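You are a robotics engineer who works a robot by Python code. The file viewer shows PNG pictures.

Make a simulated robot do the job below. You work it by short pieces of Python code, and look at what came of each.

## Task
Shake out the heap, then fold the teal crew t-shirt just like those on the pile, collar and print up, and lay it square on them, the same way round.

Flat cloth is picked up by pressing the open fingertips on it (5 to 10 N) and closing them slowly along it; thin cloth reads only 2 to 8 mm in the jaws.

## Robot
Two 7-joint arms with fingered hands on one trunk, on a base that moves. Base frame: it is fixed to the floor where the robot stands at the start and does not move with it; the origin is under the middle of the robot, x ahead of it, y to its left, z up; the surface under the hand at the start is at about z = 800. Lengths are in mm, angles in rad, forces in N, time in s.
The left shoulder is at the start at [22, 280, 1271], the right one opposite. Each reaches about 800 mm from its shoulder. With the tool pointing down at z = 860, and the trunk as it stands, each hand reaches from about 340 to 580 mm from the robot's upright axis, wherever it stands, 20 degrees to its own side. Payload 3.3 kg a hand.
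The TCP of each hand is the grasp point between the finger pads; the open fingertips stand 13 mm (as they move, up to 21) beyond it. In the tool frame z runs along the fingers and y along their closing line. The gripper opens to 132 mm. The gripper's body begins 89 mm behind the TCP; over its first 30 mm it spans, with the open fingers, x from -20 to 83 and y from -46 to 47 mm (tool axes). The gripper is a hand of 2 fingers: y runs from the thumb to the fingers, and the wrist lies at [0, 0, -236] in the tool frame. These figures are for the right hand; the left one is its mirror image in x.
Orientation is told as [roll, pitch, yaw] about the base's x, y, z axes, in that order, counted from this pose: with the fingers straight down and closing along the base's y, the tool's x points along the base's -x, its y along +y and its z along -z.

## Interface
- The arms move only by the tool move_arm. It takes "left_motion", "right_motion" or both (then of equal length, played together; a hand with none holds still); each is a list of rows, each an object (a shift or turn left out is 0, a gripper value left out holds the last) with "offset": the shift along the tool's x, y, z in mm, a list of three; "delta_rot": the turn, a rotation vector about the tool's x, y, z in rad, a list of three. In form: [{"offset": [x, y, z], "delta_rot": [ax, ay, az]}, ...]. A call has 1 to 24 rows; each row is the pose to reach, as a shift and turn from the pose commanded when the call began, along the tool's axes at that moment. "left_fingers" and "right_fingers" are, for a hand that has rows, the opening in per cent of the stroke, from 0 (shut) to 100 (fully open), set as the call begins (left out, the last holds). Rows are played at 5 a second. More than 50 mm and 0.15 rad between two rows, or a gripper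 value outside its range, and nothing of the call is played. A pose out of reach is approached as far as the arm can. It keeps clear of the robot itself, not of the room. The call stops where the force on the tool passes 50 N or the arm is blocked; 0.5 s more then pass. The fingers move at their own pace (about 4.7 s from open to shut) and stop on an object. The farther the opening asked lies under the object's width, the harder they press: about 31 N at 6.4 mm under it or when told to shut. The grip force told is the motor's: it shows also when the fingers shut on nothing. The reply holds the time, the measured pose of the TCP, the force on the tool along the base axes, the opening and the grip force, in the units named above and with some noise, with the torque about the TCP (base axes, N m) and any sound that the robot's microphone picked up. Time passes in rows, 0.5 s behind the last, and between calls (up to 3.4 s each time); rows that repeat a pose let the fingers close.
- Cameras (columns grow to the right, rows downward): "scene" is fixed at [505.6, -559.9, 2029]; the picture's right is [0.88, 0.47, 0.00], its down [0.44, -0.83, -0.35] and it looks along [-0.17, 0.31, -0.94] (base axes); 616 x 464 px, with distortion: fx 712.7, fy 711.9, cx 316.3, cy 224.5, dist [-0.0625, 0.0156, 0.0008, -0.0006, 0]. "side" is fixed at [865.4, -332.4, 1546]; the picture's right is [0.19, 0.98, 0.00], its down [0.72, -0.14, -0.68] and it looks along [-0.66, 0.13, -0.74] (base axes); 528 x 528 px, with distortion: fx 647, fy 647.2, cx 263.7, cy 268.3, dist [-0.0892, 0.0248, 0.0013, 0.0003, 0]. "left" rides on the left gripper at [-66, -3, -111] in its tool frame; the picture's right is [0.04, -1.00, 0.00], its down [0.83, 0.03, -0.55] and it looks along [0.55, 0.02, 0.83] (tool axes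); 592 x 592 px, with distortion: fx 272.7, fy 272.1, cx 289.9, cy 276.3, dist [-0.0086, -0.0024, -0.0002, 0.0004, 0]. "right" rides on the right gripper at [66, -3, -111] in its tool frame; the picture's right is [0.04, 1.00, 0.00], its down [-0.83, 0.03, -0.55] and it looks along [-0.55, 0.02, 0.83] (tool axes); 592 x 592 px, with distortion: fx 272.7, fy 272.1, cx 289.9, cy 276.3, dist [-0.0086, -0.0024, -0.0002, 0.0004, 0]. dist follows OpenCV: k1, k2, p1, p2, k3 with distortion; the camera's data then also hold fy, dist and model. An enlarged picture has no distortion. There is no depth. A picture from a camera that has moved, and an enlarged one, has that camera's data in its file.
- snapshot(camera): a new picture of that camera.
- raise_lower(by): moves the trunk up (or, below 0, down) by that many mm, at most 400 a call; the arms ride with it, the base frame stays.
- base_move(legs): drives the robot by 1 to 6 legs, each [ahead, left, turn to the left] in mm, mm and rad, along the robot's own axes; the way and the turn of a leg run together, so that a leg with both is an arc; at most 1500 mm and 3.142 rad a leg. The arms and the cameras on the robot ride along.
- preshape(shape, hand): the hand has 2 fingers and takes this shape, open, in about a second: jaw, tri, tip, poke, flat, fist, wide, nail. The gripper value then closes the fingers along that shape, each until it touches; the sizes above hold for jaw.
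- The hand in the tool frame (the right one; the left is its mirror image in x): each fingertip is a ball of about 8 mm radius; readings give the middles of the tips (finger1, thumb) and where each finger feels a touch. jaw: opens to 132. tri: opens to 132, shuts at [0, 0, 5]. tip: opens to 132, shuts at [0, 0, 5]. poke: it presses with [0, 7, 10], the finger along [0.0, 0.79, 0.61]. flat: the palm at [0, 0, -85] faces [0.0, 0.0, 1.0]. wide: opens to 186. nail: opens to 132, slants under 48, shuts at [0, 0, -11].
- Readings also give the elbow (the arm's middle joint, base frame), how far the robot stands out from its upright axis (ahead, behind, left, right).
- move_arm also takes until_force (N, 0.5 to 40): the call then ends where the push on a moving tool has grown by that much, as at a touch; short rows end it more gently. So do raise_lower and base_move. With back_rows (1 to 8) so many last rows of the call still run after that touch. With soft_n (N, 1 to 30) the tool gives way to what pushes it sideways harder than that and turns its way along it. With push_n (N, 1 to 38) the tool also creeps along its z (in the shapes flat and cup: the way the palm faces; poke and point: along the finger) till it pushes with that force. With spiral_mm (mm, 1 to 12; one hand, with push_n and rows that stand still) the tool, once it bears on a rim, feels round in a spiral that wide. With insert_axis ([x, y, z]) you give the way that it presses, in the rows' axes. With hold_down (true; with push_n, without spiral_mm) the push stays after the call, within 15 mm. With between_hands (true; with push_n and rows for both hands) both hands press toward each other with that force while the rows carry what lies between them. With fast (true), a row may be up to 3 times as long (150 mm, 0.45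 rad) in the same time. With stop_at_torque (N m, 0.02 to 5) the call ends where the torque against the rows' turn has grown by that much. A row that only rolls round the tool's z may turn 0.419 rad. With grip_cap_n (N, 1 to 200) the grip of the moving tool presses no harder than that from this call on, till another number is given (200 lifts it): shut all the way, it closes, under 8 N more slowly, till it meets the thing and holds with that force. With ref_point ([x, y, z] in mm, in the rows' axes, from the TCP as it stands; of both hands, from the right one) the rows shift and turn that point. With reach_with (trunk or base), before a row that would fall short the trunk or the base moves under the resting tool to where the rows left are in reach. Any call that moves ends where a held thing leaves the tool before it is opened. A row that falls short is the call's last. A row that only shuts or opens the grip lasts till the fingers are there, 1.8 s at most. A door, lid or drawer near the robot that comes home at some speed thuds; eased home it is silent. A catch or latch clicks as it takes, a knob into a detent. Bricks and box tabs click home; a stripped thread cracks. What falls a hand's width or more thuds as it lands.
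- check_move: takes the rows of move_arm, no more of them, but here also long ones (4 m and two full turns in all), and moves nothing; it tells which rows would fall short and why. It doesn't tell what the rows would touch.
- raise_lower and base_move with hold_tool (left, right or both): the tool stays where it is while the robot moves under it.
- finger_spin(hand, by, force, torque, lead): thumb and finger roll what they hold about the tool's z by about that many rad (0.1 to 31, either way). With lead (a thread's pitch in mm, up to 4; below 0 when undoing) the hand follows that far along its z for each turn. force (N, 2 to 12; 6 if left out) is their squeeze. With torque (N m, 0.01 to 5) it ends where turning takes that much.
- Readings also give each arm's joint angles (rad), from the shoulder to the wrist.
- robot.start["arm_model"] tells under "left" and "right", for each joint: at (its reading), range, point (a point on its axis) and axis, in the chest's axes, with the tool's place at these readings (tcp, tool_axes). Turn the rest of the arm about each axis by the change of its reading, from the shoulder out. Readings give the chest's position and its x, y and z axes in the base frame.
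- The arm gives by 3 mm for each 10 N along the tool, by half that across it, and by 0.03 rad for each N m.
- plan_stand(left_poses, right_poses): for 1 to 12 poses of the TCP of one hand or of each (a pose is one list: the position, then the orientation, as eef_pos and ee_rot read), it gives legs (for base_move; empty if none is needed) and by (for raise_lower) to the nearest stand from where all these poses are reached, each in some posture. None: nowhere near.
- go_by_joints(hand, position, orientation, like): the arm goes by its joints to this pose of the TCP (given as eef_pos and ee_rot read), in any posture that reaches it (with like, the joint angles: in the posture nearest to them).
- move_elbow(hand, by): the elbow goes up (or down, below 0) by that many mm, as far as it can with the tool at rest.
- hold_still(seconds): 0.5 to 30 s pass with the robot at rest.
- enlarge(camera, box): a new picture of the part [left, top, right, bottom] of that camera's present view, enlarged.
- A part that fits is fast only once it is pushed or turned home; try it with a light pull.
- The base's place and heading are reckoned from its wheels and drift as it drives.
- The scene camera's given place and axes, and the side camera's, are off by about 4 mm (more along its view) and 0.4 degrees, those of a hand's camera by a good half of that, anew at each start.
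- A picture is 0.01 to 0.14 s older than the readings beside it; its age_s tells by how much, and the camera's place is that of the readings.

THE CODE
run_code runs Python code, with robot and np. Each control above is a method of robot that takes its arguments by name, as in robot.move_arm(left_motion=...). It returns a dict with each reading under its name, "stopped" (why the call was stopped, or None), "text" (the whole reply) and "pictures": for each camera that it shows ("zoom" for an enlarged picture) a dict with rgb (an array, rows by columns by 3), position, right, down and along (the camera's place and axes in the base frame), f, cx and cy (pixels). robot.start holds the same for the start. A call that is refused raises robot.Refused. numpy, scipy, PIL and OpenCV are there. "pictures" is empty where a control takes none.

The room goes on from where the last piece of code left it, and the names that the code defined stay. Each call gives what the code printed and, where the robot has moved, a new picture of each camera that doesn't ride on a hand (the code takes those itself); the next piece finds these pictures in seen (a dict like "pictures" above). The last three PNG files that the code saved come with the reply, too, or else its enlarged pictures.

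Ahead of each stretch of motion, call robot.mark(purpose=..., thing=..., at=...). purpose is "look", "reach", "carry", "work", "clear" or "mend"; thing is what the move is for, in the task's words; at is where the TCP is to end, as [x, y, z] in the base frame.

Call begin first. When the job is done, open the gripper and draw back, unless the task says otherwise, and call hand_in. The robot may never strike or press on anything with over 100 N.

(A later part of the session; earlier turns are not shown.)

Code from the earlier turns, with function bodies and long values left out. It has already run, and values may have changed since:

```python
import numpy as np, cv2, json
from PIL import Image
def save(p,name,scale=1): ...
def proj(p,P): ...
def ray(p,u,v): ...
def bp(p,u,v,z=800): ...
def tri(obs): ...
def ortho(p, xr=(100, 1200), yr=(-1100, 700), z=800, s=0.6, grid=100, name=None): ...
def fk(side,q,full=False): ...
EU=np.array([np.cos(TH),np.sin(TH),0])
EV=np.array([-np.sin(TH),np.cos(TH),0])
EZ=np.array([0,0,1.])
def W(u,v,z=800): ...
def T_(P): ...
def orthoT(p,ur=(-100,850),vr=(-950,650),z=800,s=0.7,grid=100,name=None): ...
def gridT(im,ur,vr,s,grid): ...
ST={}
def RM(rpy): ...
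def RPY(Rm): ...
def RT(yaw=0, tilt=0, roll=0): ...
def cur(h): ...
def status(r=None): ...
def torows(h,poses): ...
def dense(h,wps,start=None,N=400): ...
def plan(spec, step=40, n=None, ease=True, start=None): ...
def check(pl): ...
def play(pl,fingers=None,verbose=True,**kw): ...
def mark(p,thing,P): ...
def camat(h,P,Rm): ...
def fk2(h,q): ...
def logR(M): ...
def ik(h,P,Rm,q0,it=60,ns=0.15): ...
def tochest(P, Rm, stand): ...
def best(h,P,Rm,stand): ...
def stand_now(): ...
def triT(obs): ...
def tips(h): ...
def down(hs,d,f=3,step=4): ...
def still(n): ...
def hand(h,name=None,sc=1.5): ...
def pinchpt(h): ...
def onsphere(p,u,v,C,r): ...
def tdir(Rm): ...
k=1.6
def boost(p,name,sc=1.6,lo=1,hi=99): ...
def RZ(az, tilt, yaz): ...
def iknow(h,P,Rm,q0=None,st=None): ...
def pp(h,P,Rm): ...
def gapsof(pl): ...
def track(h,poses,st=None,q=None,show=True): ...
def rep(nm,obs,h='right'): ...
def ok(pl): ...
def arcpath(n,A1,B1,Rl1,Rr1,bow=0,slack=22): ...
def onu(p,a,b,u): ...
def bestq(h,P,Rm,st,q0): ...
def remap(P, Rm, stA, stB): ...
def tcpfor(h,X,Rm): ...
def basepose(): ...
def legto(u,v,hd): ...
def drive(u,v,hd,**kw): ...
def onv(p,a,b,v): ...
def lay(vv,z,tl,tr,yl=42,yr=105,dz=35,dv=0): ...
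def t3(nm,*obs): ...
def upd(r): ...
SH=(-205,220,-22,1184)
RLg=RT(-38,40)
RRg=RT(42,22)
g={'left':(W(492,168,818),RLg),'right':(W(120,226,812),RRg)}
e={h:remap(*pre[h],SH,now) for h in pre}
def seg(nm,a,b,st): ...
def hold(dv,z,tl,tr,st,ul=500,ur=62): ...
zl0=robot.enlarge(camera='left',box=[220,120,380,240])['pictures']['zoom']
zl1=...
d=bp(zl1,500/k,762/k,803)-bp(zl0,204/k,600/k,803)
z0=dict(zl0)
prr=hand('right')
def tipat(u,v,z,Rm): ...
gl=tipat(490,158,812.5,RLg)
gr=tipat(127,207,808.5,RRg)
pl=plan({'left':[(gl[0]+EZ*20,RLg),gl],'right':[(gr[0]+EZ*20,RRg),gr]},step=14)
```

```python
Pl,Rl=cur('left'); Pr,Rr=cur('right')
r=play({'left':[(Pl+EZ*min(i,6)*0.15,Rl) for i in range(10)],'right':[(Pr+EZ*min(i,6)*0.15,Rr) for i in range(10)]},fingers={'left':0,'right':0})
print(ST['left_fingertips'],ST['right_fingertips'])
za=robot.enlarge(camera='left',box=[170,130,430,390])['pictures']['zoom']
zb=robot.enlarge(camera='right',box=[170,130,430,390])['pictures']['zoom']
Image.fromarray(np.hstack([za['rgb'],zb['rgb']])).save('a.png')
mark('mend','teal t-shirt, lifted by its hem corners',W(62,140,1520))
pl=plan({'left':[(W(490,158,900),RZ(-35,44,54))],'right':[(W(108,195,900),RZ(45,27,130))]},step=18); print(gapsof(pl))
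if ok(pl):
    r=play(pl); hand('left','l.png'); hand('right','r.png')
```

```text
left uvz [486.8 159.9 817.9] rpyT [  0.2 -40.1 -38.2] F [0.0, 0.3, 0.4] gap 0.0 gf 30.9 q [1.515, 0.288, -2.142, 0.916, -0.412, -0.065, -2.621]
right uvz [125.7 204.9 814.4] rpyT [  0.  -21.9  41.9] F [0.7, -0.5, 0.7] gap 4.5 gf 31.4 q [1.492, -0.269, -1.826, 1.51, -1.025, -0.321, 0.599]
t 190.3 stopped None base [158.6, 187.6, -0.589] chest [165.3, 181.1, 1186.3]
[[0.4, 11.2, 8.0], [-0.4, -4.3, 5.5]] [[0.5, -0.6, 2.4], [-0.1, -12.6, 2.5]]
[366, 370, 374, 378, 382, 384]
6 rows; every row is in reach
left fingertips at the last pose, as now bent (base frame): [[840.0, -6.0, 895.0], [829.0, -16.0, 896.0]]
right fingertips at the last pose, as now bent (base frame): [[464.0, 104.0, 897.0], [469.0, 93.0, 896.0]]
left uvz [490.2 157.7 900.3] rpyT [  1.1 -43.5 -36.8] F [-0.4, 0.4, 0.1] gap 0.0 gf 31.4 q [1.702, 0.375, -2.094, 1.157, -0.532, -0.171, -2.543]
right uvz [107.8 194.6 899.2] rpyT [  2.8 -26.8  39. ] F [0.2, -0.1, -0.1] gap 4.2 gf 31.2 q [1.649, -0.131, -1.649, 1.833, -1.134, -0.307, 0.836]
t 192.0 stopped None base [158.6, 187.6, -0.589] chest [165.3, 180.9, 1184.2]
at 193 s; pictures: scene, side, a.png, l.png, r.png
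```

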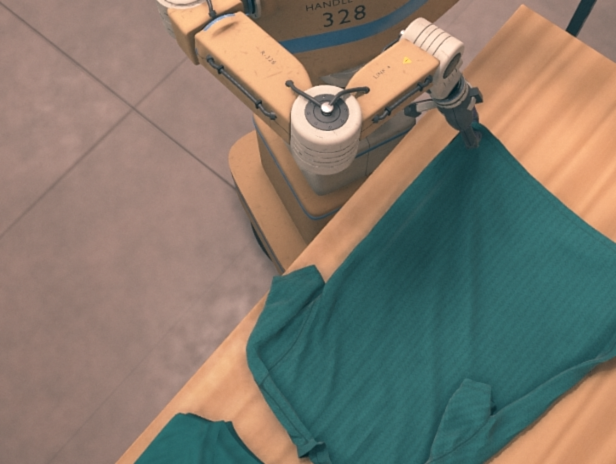

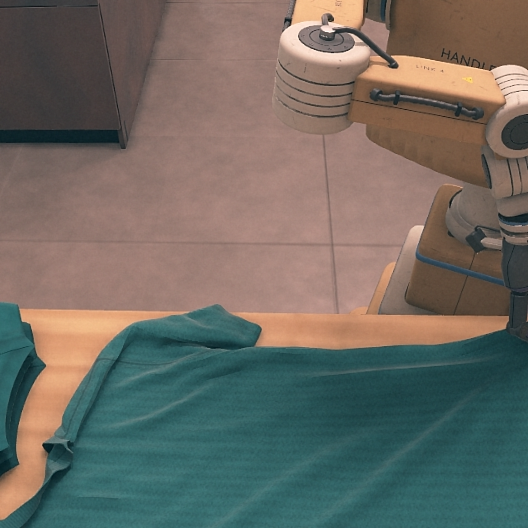

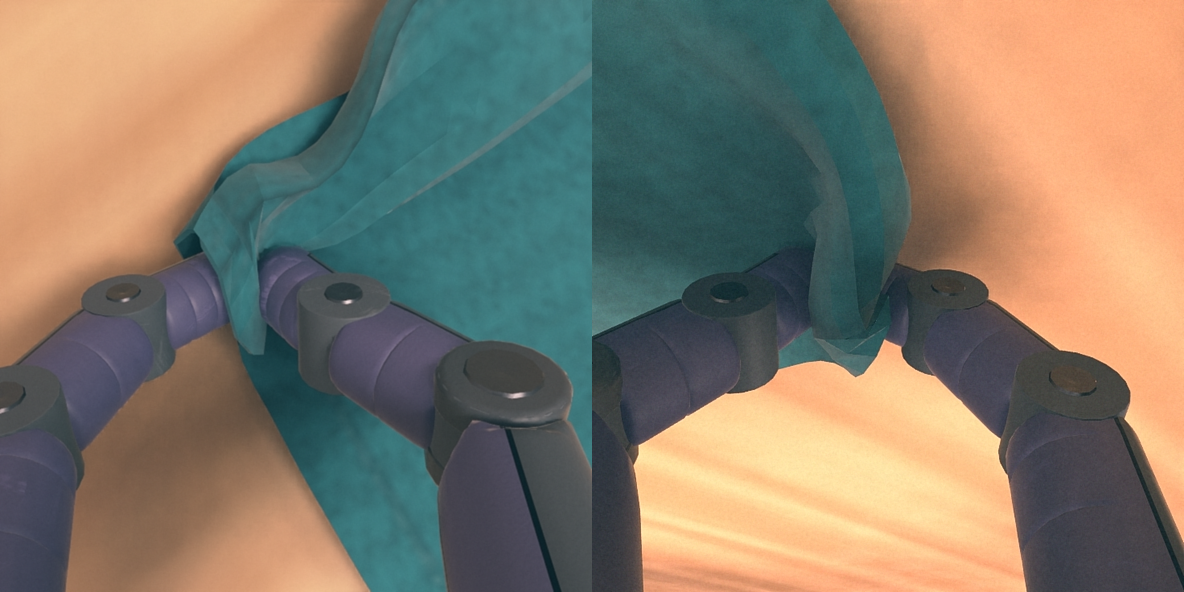

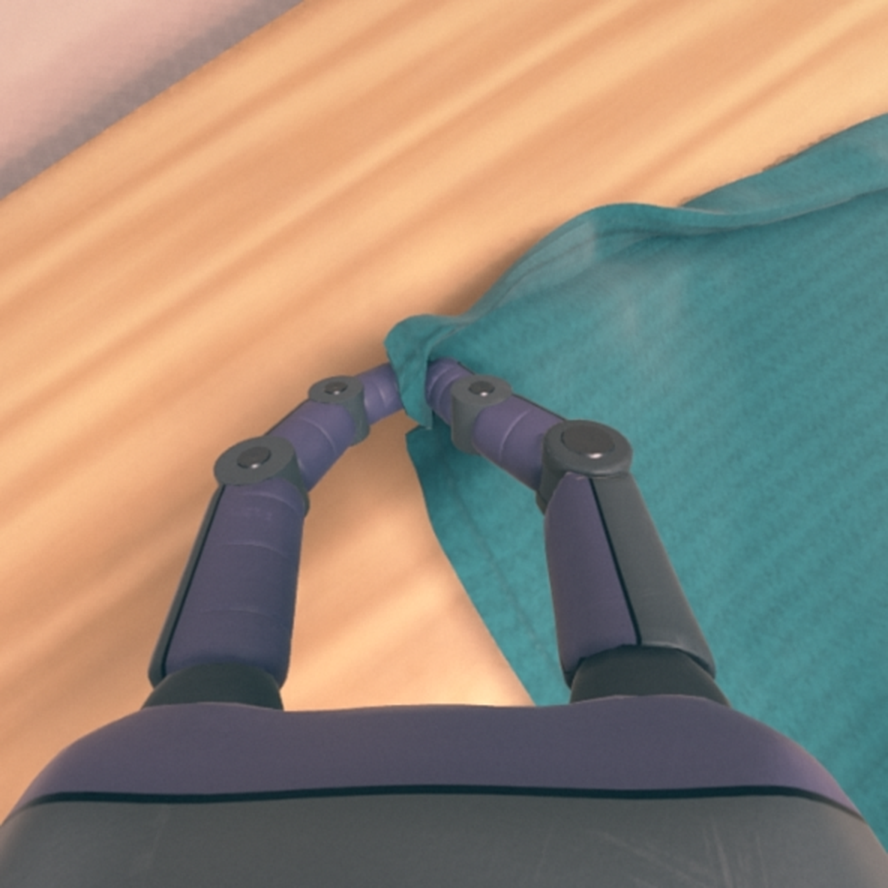

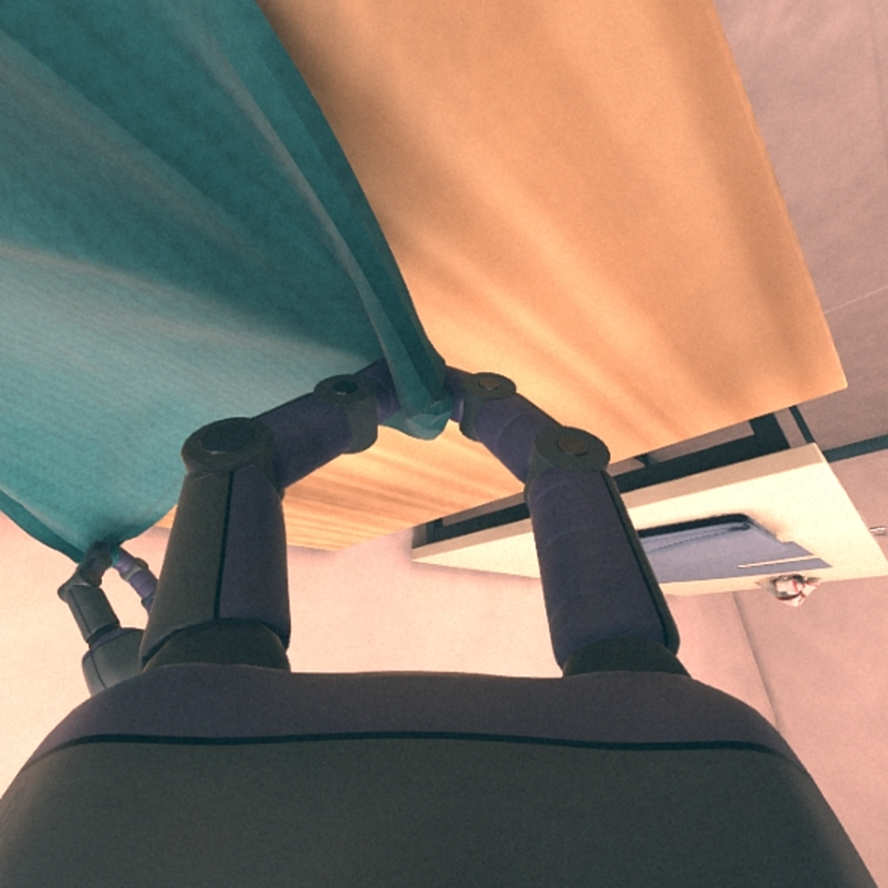

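```python
vb=basepose()[1]
def holdp(vv,z,tl,tr,ul,ur): return {'left':tcpfor('left',W(ul,vv,z),RZ(-25,tl,62)),'right':tcpfor('right',W(ur,vv,z),RZ(55,tr,120))}
a=holdp(vb-80,1240,58,48,482,84)
pl=plan({h:[a[h]] for h in a},step=32); print(gapsof(pl))
if ok(pl):
    r=play(pl)
    r=upd(robot.raise_lower(by=283)); status()
    hand('left','l.png'); hand('right','r.png')
```

```text
[385, 386, 387, 388, 389, 391, 392, 393, 394, 396, 397, 397]
12 rows; every row is in reach
left fingertips at the last pose, as now bent (base frame): [[819.0, -23.0, 1240.0], [809.0, -34.0, 1239.0]]
right fingertips at the last pose, as now bent (base frame): [[424.0, 55.0, 1242.0], [428.0, 45.0, 1237.0]]
left uvz [ 472.9  136.5 1242.3] rpyT [  9.6 -58.  -36. ] F [-0.9, 0.0, -0.8] gap 0.0 gf 30.8 q [2.288, 0.269, -1.897, 1.176, -1.035, -0.12, -2.349]
right uvz [  78.9  138.5 1245. ] rpyT [ 32.8 -37.6   8.3] F [0.2, 0.0, -0.8] gap 4.2 gf 31.0 q [2.145, 0.361, -1.033, 1.957, -1.201, 0.347, 1.3]
t 196.1 stopped None base [158.6, 187.6, -0.589] chest [164.1, 180.3, 1186.4]
left uvz [ 473.2  136.2 1524.9] rpyT [  9.5 -57.9 -36. ] F [-1.1, 0.5, -1.0] gap 0.0 gf 31.0 q [2.232, 0.262, -1.857, 1.133, -1.051, -0.136, -2.393]
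right uvz [  79.2  138.5 1526.8] rpyT [ 32.8 -37.5   8.3] F [-0.1, 0.1, -0.9] gap 4.2 gf 31.0 q [2.016, 0.293, -0.885, 1.923, -1.367, 0.293, 1.244]
t 200.2 stopped None base [158.6, 187.6, -0.589] chest [160.2, 182.9, 1469.1]
at 201 s; pictures: scene, side, l.png, r.png
```

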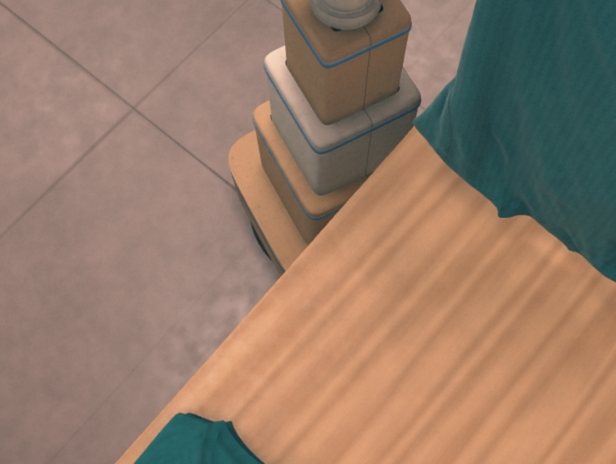

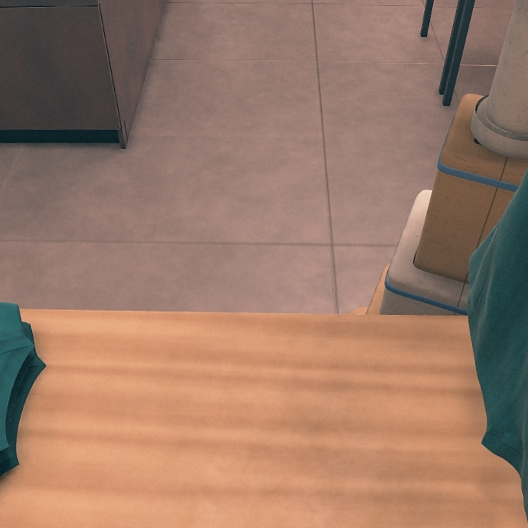

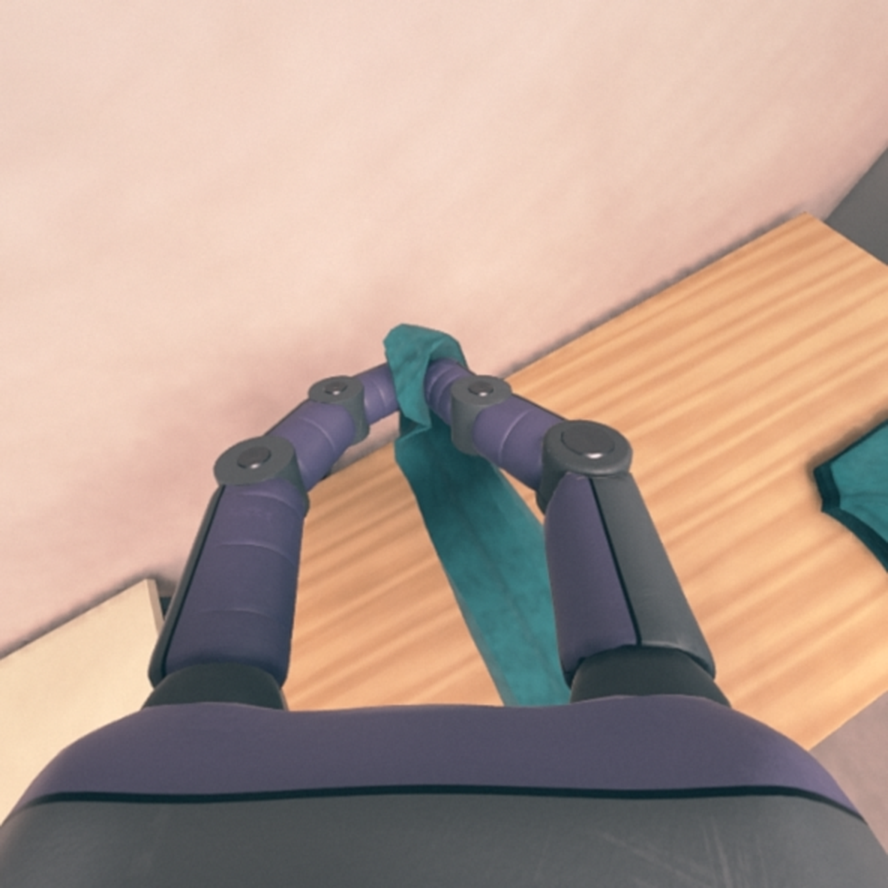

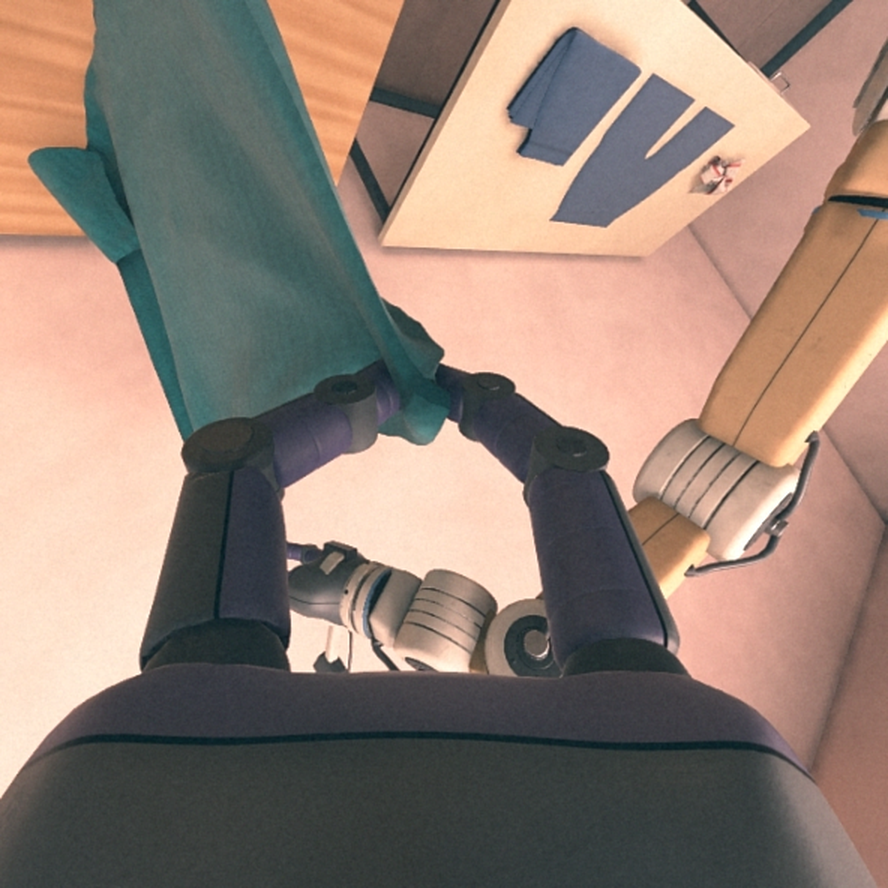

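```python
print('neck',triT([(seen['scene'],502,216),(seen['side'],484,443)]))
Pl,Rl=cur('left'); Pr,Rr=cur('right')
Pl=Pl+EU*7; Pr=Pr-EU*7
offs=[0*EV,EZ*20-EV*10]+[-EZ*35+EV*55]*2+[EZ*25-EV*10]*2+[-EZ*35+EV*55]*2+[EZ*10]*2
pl={'left':[(Pl+o,Rl) for o in offs],'right':[(Pr+o,Rr) for o in offs]}
if ok(pl):
    mark('work','shake the teal t-shirt by its hem',Pr)
    r=play(pl,fast=True); r=upd(robot.hold_still(seconds=2)); status()
    hand('right','r.png')
```

```text
neck (array([248.2,  94.9, 887.9]), array([2.9, 2.9]))
10 rows; every row is in reach
left fingertips at the last pose, as now bent (base frame): [[826.0, -24.0, 1533.0], [816.0, -35.0, 1532.0]]
right fingertips at the last pose, as now bent (base frame): [[417.0, 57.0, 1535.0], [421.0, 46.0, 1530.0]]
left uvz [ 478.8  132.  1536.7] rpyT [  9.  -57.9 -35.4] F [-1.0, 0.3, -0.7] gap 0.0 gf 31.1 q [2.22, 0.223, -1.822, 1.021, -1.068, -0.112, -2.459]
right uvz [  70.9  135.  1537.9] rpyT [ 32.8 -37.6   8.3] F [0.6, 0.0, -0.6] gap 4.2 gf 31.0 q [2.136, 0.375, -1.023, 1.943, -1.21, 0.38, 1.295]
t 206.9 stopped None base [158.6, 187.6, -0.589] chest [160.0, 183.0, 1469.4]
left uvz [ 478.9  132.2 1536.2] rpyT [  9.1 -57.9 -35.6] F [-1.0, 0.7, -1.0] gap 0.0 gf 30.9 q [2.218, 0.225, -1.822, 1.025, -1.068, -0.113, -2.459]
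right uvz [  71.   135.  1537.8] rpyT [ 32.8 -37.6   8.3] F [0.4, -0.2, -0.9] gap 4.2 gf 31.2 q [2.136, 0.375, -1.023, 1.943, -1.21, 0.38, 1.293]
t 209.0 stopped None base [158.6, 187.6, -0.589] chest [160.0, 182.9, 1469.4]
at 209 s; pictures: scene, side, r.png
```

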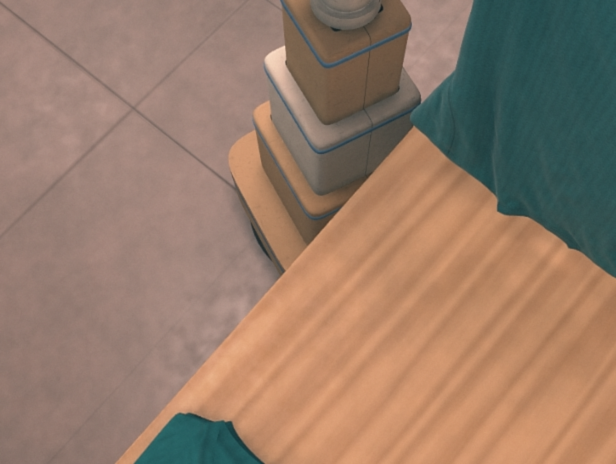

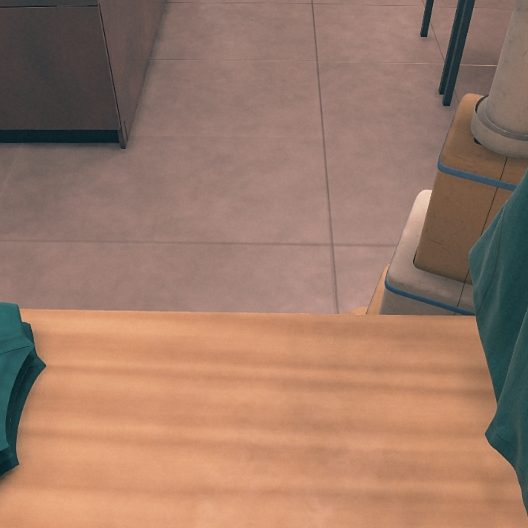

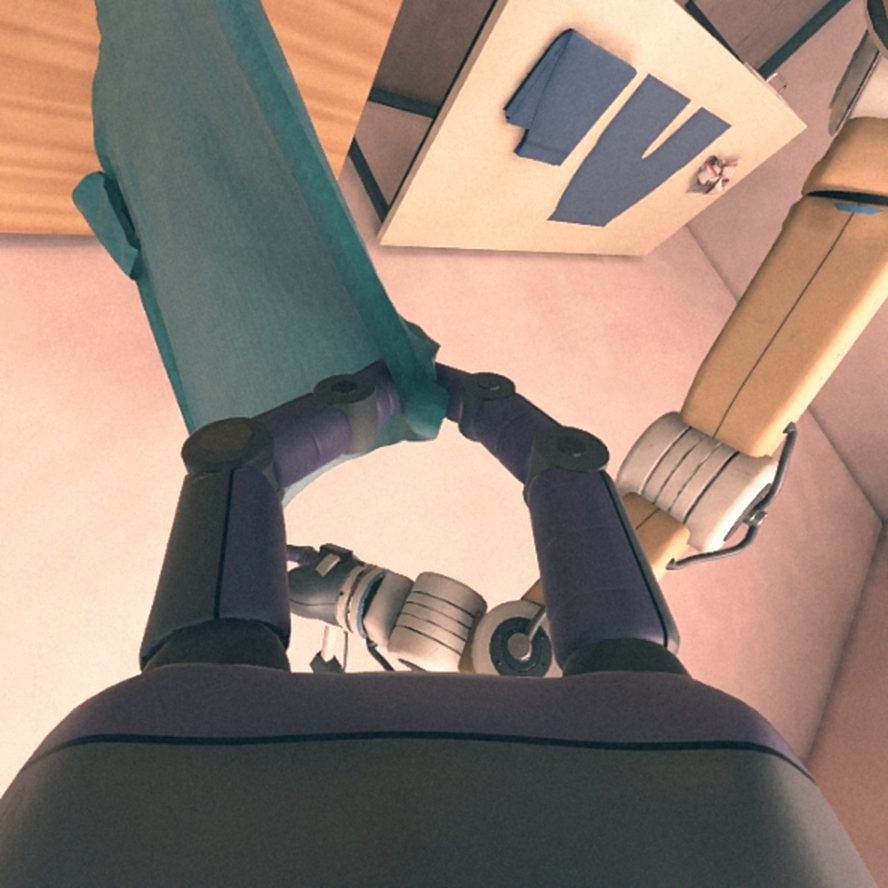

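```python
zc=robot.enlarge(camera='scene',box=[396,70,616,300])['pictures']['zoom']; save(zc,'a.png',1.6)
c_=seen['scene']; s_=seen['side']
print('near neck',triT([(c_,498,211),(s_,486,435)]),'sleeve',triT([(c_,412,118),(s_,470,255)]))
for v in(100,130): print([onv(c_,*uv,v) for uv in[(498,211),(570,248),(615,278),(430,138)]])
prr=hand('right'); print([onv(prr,a/1.5,b/1.5,100) for a,b in[(95,70),(100,170),(75,195),(135,277)]])
print(T_(pinchpt('left')),T_(pinchpt('right')))
```

```text
near neck (array([237.3,  99.6, 885.9]), array([2.5, 2.5])) sleeve (array([ 32.9, 103.8, 968.6]), array([4.2, 4.2]))
[array([237., 100., 891.]), array([367., 100., 938.]), array([450., 100., 946.]), array([ 77., 100., 964.])]
[array([234., 130., 828.]), array([371., 130., 878.]), array([459., 130., 886.]), array([ 66., 130., 905.])]
[array([ 279.,  100., 1091.]), array([495., 100., 965.]), array([ 2913.,   100., -1559.]), array([ 449.,  100., 1184.])]
[ 485.75830366  132.85082555 1532.95093228] [  74.80738736  131.32348808 1533.21445264]
at 211 s; pictures: a.png
```

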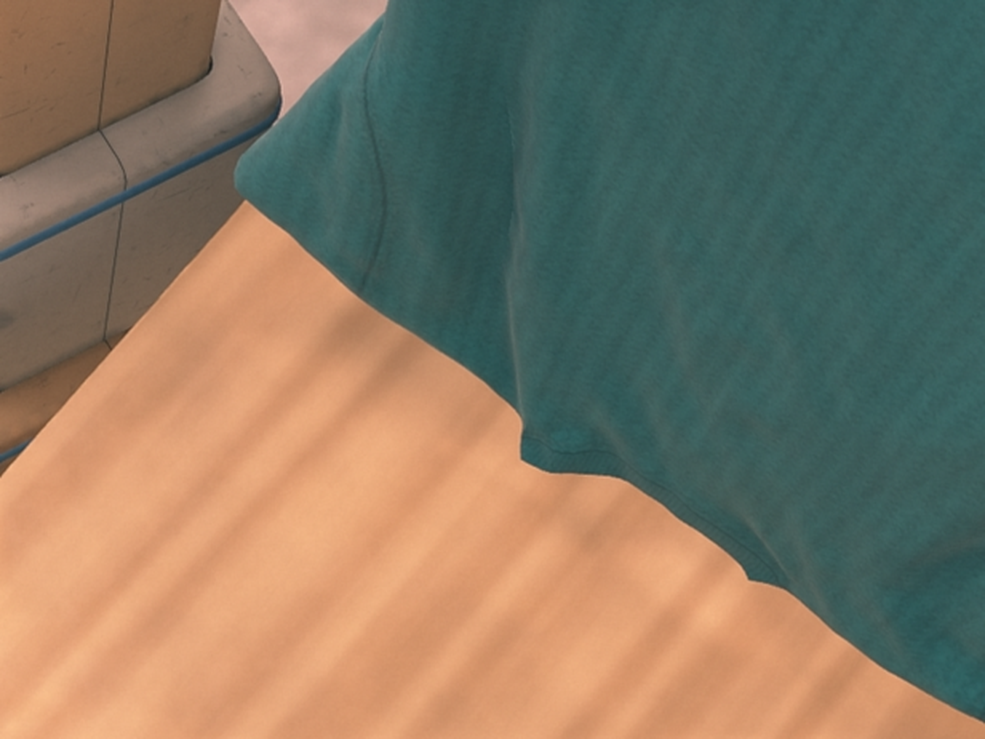

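```python
mark('carry','teal t-shirt, laying it face down, collar first',W(62,-215,1245))
drive(-220,-305,-22); upd(robot.hold_still(seconds=1.5)); status()
vb=basepose()[1]; ul,ur=T_(pinchpt('left'))[0],T_(pinchpt('right'))[0]; print(ul,ur)
def holdp(vv,z,tl,tr,ul,ur,dz=0,dv=0): return {'left':tcpfor('left',W(ul,vv+dv,z-dz),RZ(-25,tl,62)),'right':tcpfor('right',W(ur,vv,z),RZ(55,tr,120))}
a=holdp(vb-76,1468,57,47,473,63,10); b=holdp(vb+90,1250,52,42,473,64,10)
pl=plan({h:[a[h],b[h]] for h in a},step=20); print(gapsof(pl)); good=ok(pl)
hand('right','r.png');
```

```text
base [-217.8 -303.2  -22.4] None
left uvz [ 467.4 -387.6 1536.2] rpyT [  9.1 -57.9 -35.7] F [-1.2, 0.4, -0.8] gap 0.0 gf 31.1 q [2.218, 0.225, -1.822, 1.025, -1.068, -0.113, -2.459]
right uvz [  59.4 -383.6 1537.7] rpyT [ 32.8 -37.6   8.2] F [0.4, -0.1, -0.7] gap 4.2 gf 31.4 q [2.136, 0.375, -1.023, 1.943, -1.21, 0.38, 1.293]
t 215.7 stopped None base [42.3, -318.1, -0.594] chest [44.2, -322.0, 1469.4]
474.1876708365951 63.27567271614765
[410, 410, 410, 410, 409, 409, 409, 409, 409, 409, 409, 409, 409, 409, 409, 409, 409, 409, 409]
19 rows; every row is in reach
left fingertips at the last pose, as now bent (base frame): [[744.0, -361.0, 1240.0], [734.0, -372.0, 1240.0]]
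right fingertips at the last pose, as now bent (base frame): [[337.0, -278.0, 1252.0], [341.0, -289.0, 1247.0]]
at 216 s; pictures: scene, side, r.png
```

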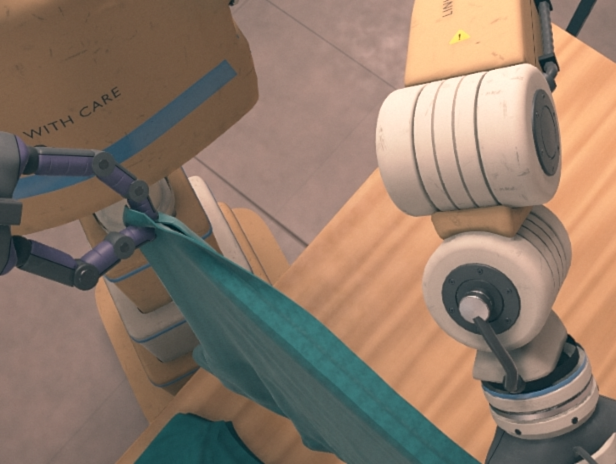

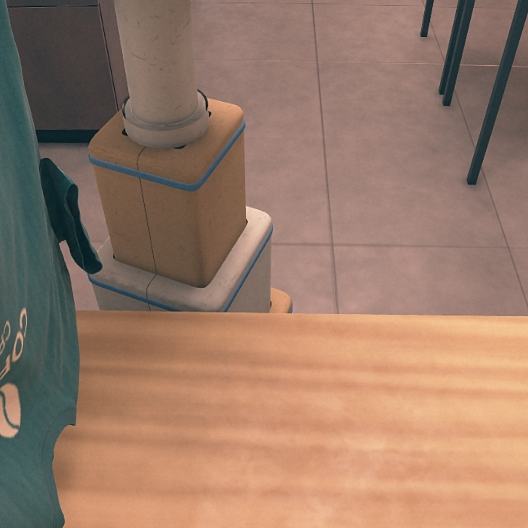

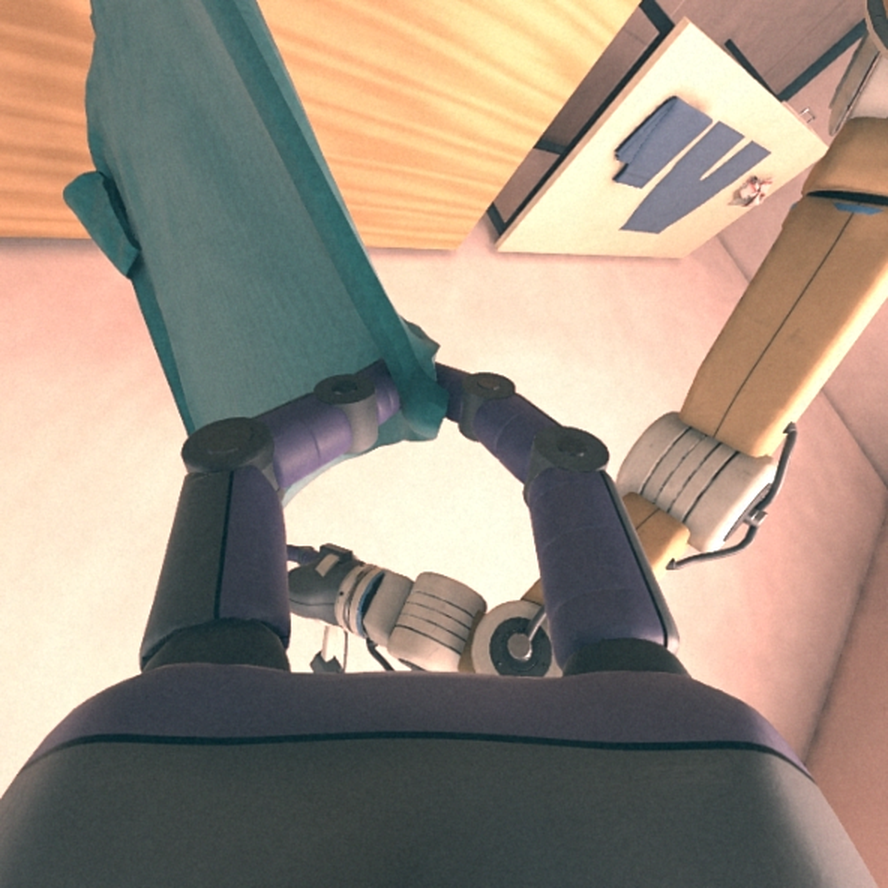

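```python
r=play(pl); hand('right','r.png'); orthoT(hand('side'),(-60,400),(-520,0),z=803,s=1.6,grid=50,name='a.png');
```

```text
left uvz [ 468.  -210.4 1244.1] rpyT [  6.  -52.  -32.9] F [-1.0, 0.3, -0.5] gap 0.0 gf 30.9 q [1.789, 0.909, -2.037, 1.717, -0.532, -0.499, -2.648]
right uvz [  61.  -205.3 1254.1] rpyT [ 25.6 -34.5  15. ] F [0.6, -0.3, -0.5] gap 4.2 gf 31.0 q [1.646, -0.288, -1.538, 1.887, -1.028, -0.456, 1.278]
t 224.7 stopped None base [42.3, -318.2, -0.594] chest [45.7, -319.0, 1470.2]
at 226 s; pictures: scene, side, r.png, a.png
```

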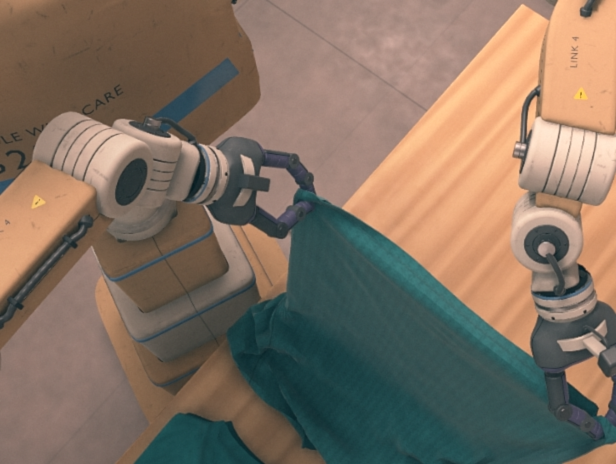

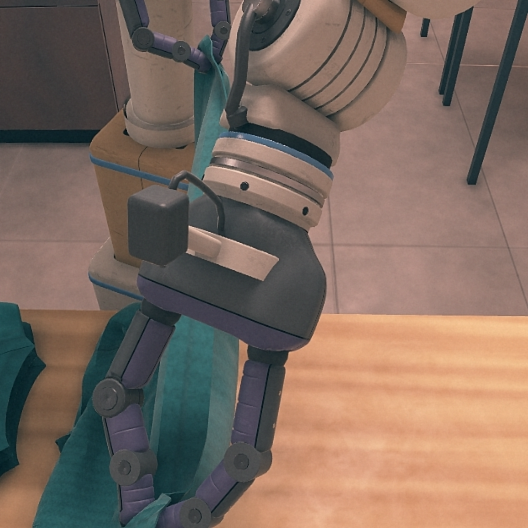

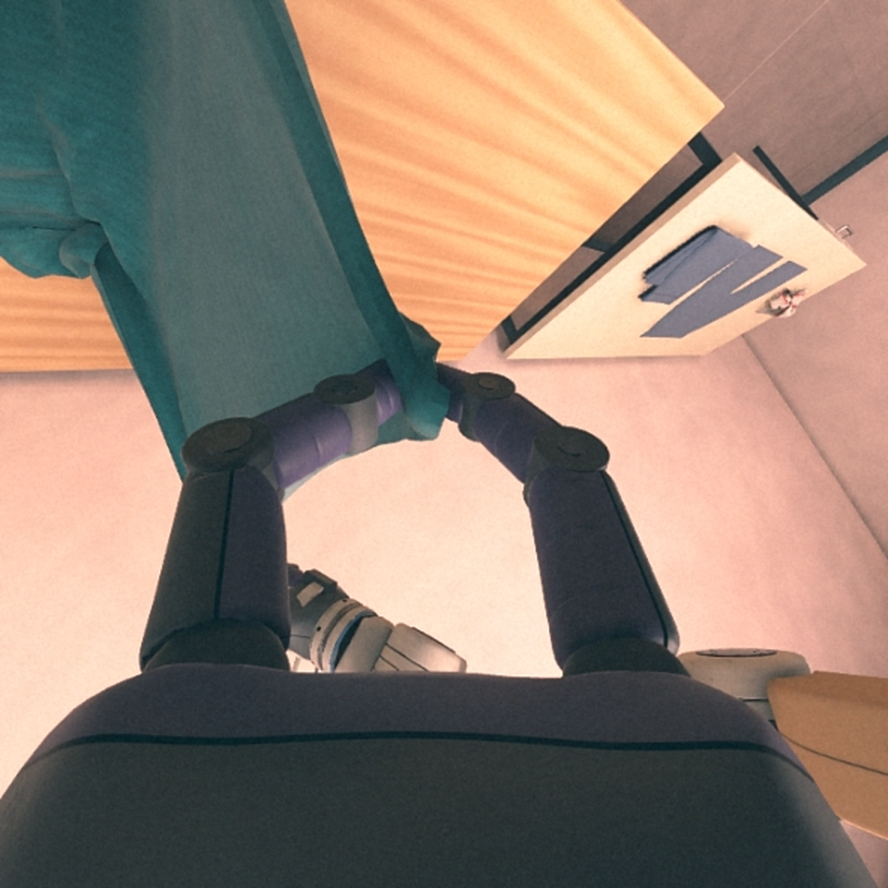

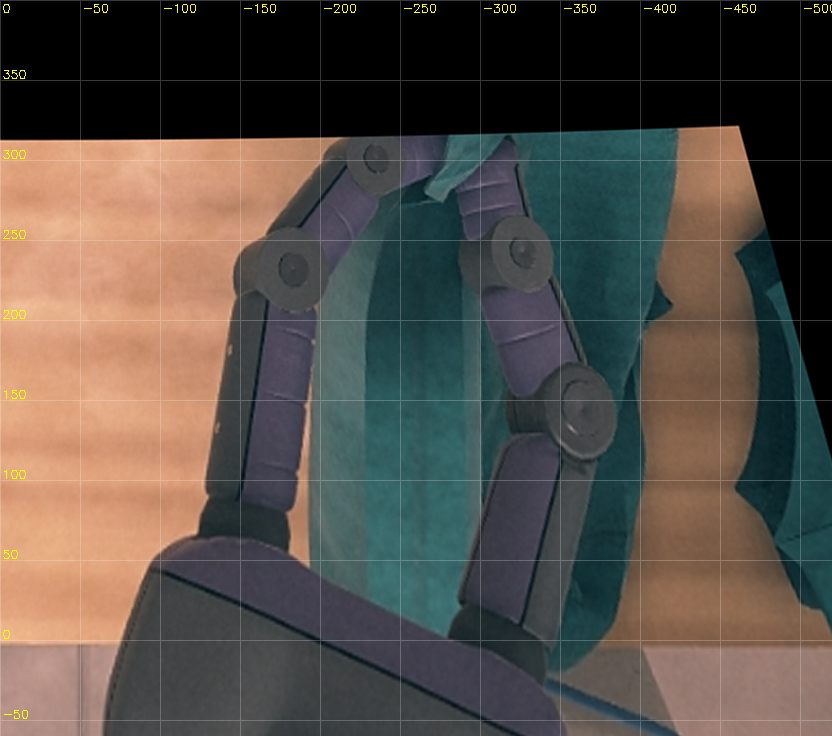

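```python
b=basepose(); drive(-218,b[1]+95,-22.4)
r=upd(robot.raise_lower(by=-290)); 
vv=T_(pinchpt('right'))[1]; zz_=T_(pinchpt('right'))[2]; print(vv,zz_)
a=holdp(vv,870,48,38,473,64,0)
pl=plan({h:[a[h]] for h in a},step=25)
if ok(pl):
    r=play(pl)
    b=basepose(); drive(-218,b[1]+365,-22.4); status()
    hand('right','r.png'); hand('left','l.png'); orthoT(hand('scene'),(-100,650),(-500,600),name='a.png',s=0.9);
```

```text
base [-222.2 -209.   -22.3] None
-114.08190308509508 961.0144417484073
5 rows; right hand would fall short: row 5 (row 5: the arm would meet the robot's body; short by 10.0 mm and 0.0 rad; the last pose is in reach with the trunk moved by 50.0 mm; with reach_with the robot looks for a place from which the rows are in reach)
left fingertips at the last pose, as now bent (base frame): [[762.0, -266.0, 869.0], [752.0, -277.0, 869.0]]
right fingertips at the last pose, as now bent (base frame): [[356.0, -185.0, 871.0], [360.0, -195.0, 867.0]]
at 232 s; pictures: scene, side
```

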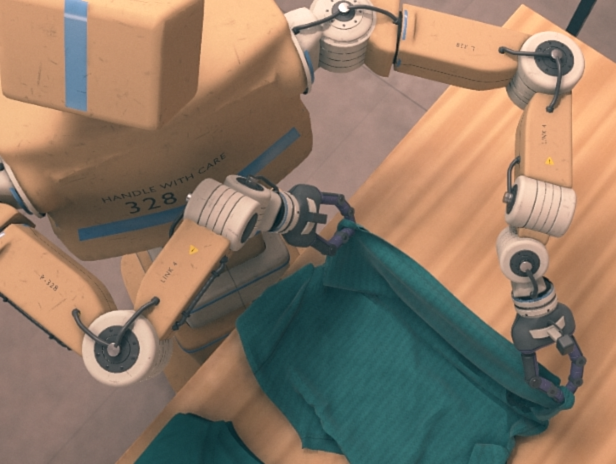

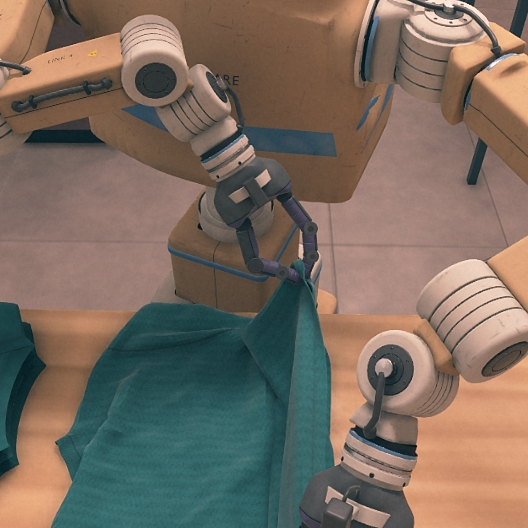

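```python
vb=basepose()[1]
def holdq(vv,z,tl,tr,ul,ur,azr=65): return {'left':tcpfor('left',W(ul,vv,z),RZ(-25,tl,62)),'right':tcpfor('right',W(ur,vv,z),RZ(azr,tr,130))}
a=holdq(vb+40,890,48,38,470,61); f=holdq(vb+62,822,45,36,470,61)
g2=ok(plan({h:[a[h],f[h]] for h in a},step=20))
pl=plan({h:[a[h]] for h in a},step=25)
if g2 and ok(pl):
    r=play(pl)
    drive(-218,205,-22.3); status()
    hand('right','r.png'); hand('left','l.png'); orthoT(hand('scene'),(-100,650),(-500,600),name='a.png',s=0.9);
```

```text
10 rows; every row is in reach
left fingertips at the last pose, as now bent (base frame): [[753.0, -298.0, 821.0], [743.0, -309.0, 821.0]]
right fingertips at the last pose, as now bent (base frame): [[346.0, -217.0, 822.0], [351.0, -227.0, 819.0]]
5 rows; every row is in reach
left fingertips at the last pose, as now bent (base frame): [[748.0, -319.0, 889.0], [738.0, -330.0, 889.0]]
right fingertips at the last pose, as now bent (base frame): [[341.0, -238.0, 890.0], [346.0, -248.0, 887.0]]
left uvz [ 464.4 -168.7  892.7] rpyT [  4.7 -47.8 -31.7] F [-0.5, 0.3, 0.0] gap 0.0 gf 30.8 q [1.424, 0.77, -1.599, 1.548, -0.667, -0.607, -2.784]
right uvz [  56.4 -166.2  893.4] rpyT [ 22.  -32.1  27.9] F [0.3, -0.3, -0.2] gap 4.2 gf 30.7 q [1.349, -0.072, -1.508, 1.908, -1.066, -0.45, 0.771]
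t 234.5 stopped None base [57.1, -225.4, -0.592] chest [68.5, -229.0, 1179.9]
base [-216.3  198.1  -22.1] None
left uvz [468.9 243.4 892.8] rpyT [  4.6 -47.8 -31.3] F [-0.7, 0.2, -0.1] gap 0.0 gf 30.7 q [1.424, 0.768, -1.599, 1.548, -0.667, -0.607, -2.782]
right uvz [ 61.  244.4 893.3] rpyT [ 22.  -32.1  28.3] F [0.0, -0.4, -0.6] gap 4.2 gf 31.4 q [1.349, -0.072, -1.508, 1.906, -1.066, -0.45, 0.771]
t 237.8 stopped None base [145.1, 172.3, -0.59] chest [156.1, 170.6, 1179.9]
at 238 s; pictures: scene, side, r.png, l.png, a.png
```

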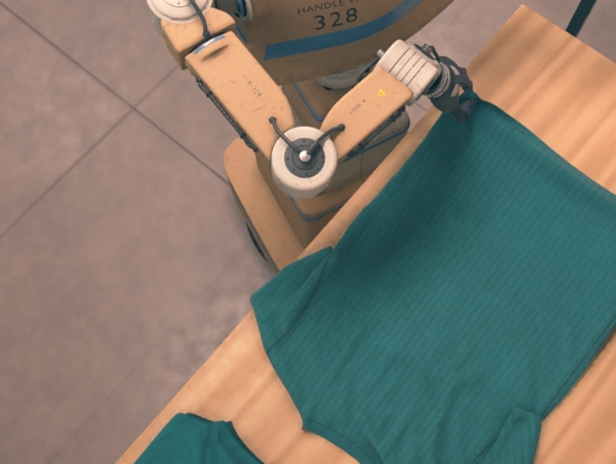

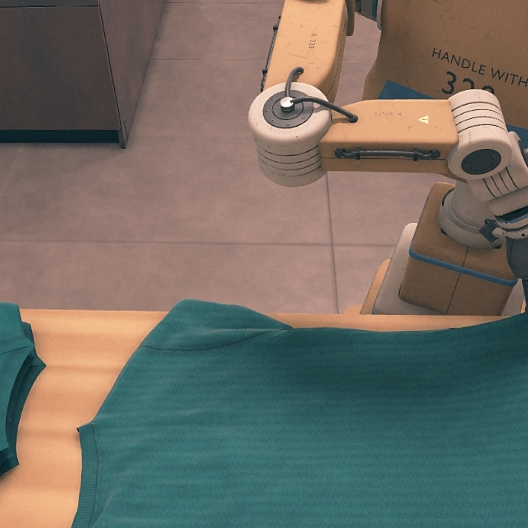

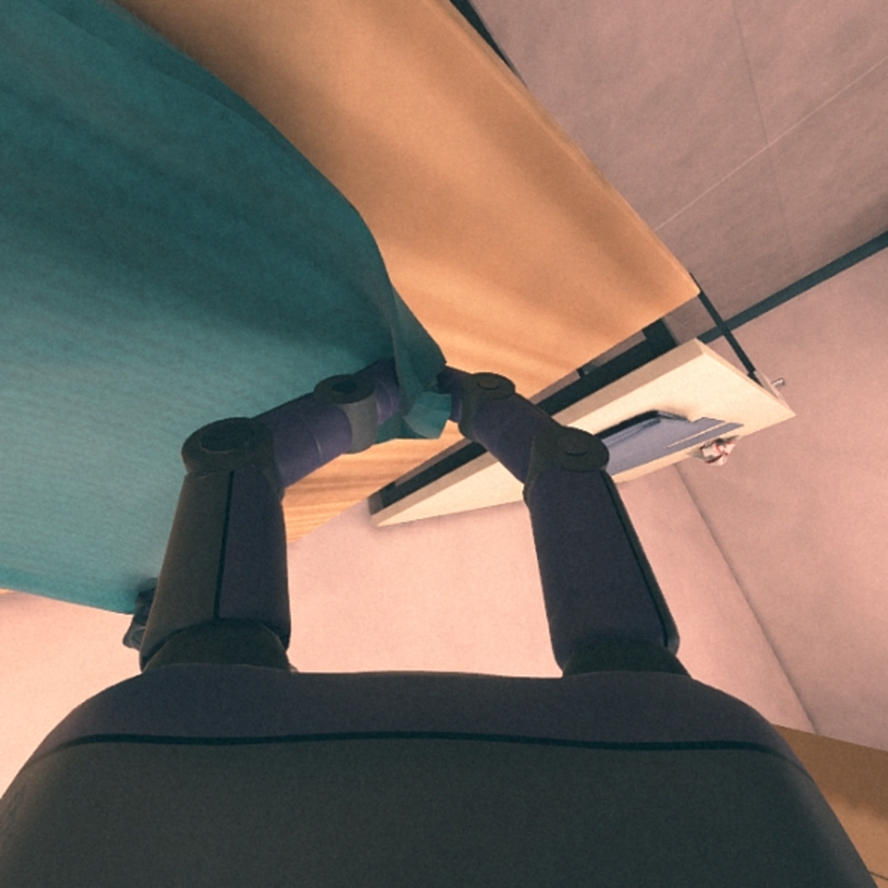

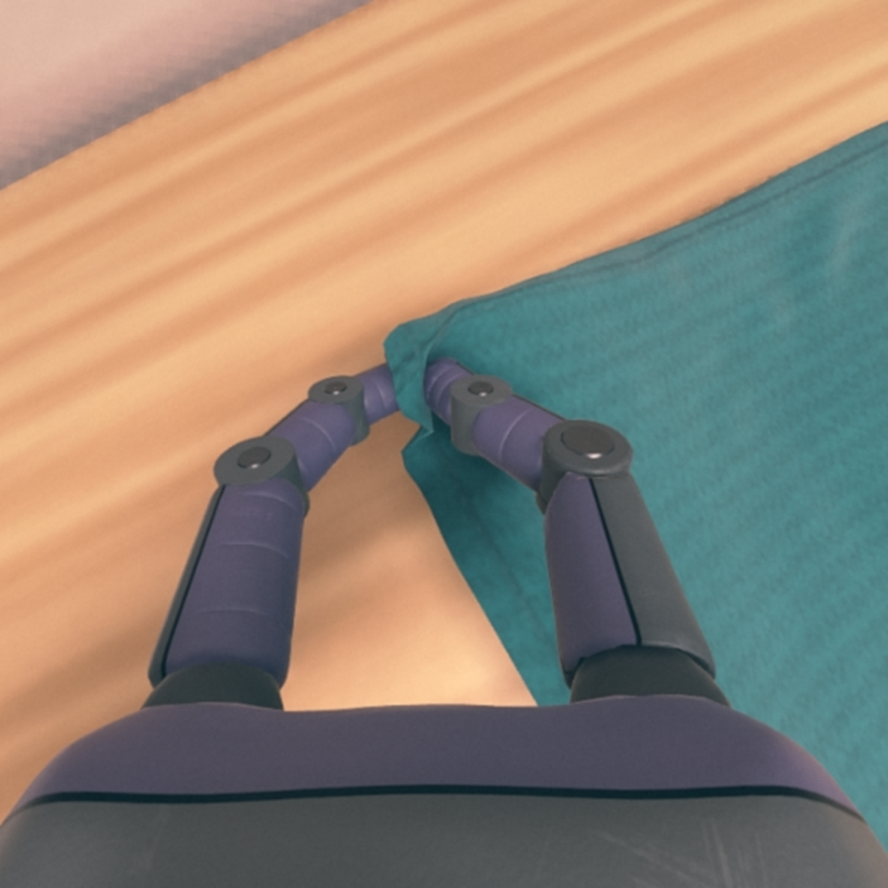

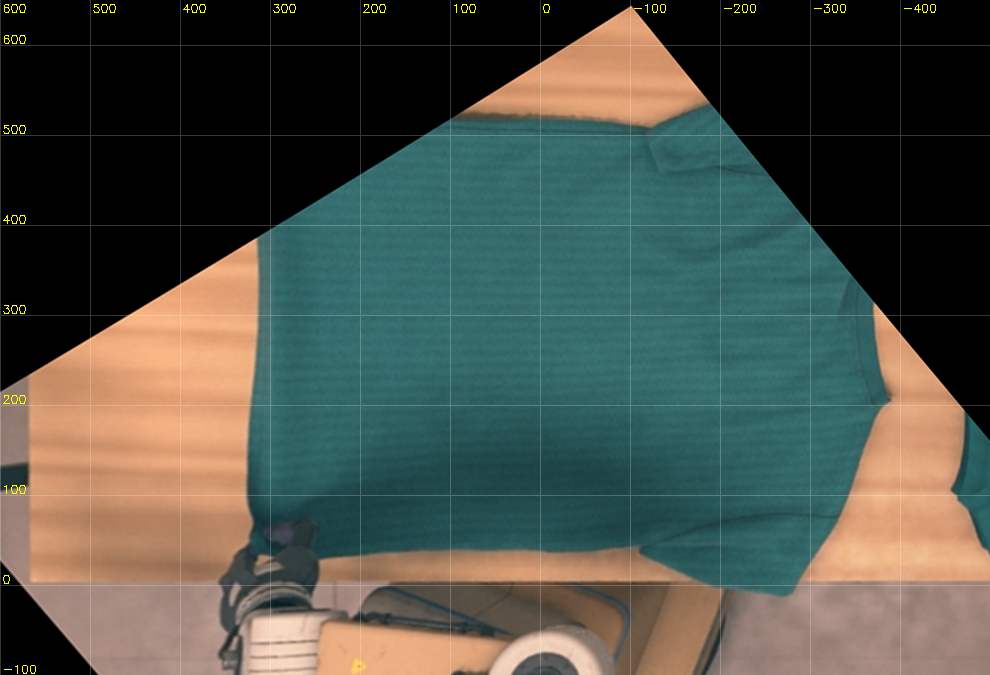

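```python
f={'left':tcpfor('left',W(477,267,821),RZ(-10,43,78)),'right':tcpfor('right',W(64,266,820),RZ(65,34,140))}
pl=plan({h:[f[h]] for h in f},step=14); print(gapsof(pl))
if ok(pl):
    r=play(pl)
    SC=(-158,-15,0,1180); now=stand_now()
    e=remap(W(385,-285,1010),RT(0,20),SC,now)
    P,Rm=cur('right')
    pl=plan({'right':[(P+EZ*50-tdir(Rm)*25,Rm),(W(130,150,960),RT(30,25)),e]},step=40); pl={'right':[(P,Rm)]*4+pl['right']}
    if ok(pl):
        mark('reach','far sleeve of the teal t-shirt',W(515,-300,812))
        r=play(pl,fingers={'right':36})
        orthoT(hand('scene'),(-100,650),(-500,600),name='a.png',s=0.9); hand('left','l.png'); hand('right','r.png')
```

```text
[409, 410, 410, 411, 411, 411, 412, 412, 413]
9 rows; every row is in reach
left fingertips at the last pose, as now bent (base frame): [[841.0, 106.0, 821.0], [834.0, 93.0, 821.0]]
right fingertips at the last pose, as now bent (base frame): [[431.0, 187.0, 821.0], [439.0, 178.0, 819.0]]
left uvz [471.7 263.7 825.6] rpyT [  2.8 -43.1 -14.1] F [-1.0, 0.0, 0.1] gap 0.0 gf 31.1 q [1.312, 0.621, -1.581, 1.349, -0.747, -0.74, -2.555]
right uvz [ 59.4 269.8 823.1] rpyT [ 11.6 -32.2  43.9] F [0.5, -0.5, -0.2] gap 4.2 gf 31.0 q [1.262, -0.199, -1.681, 1.686, -0.939, -0.492, 0.429]
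t 241.0 stopped None base [145.1, 172.2, -0.59] chest [155.9, 170.1, 1179.9]
21 rows; every row is in reach
right fingertips at the last pose, as now bent (base frame): [[456.0, -358.0, 1006.0], [449.0, -368.0, 1006.0]]
left uvz [471.4 263.2 826. ] rpyT [  2.9 -43.1 -14.1] F [-0.6, 0.2, -0.3] gap 0.0 gf 31.1 q [1.311, 0.625, -1.583, 1.353, -0.742, -0.74, -2.557]
right uvz [ 194.1 -259.  1009.6] rpyT [  0.1 -20.  -22.4] F [0.3, 0.0, 0.0] gap 47.4 gf 0.0 q [2.091, 0.447, -2.005, 1.34, -1.232, 0.206, 0.906]
t 246.6 stopped None base [145.1, 172.2, -0.59] chest [155.5, 168.5, 1180.8]
at 247 s; pictures: scene, side, a.png, l.png, r.png
```

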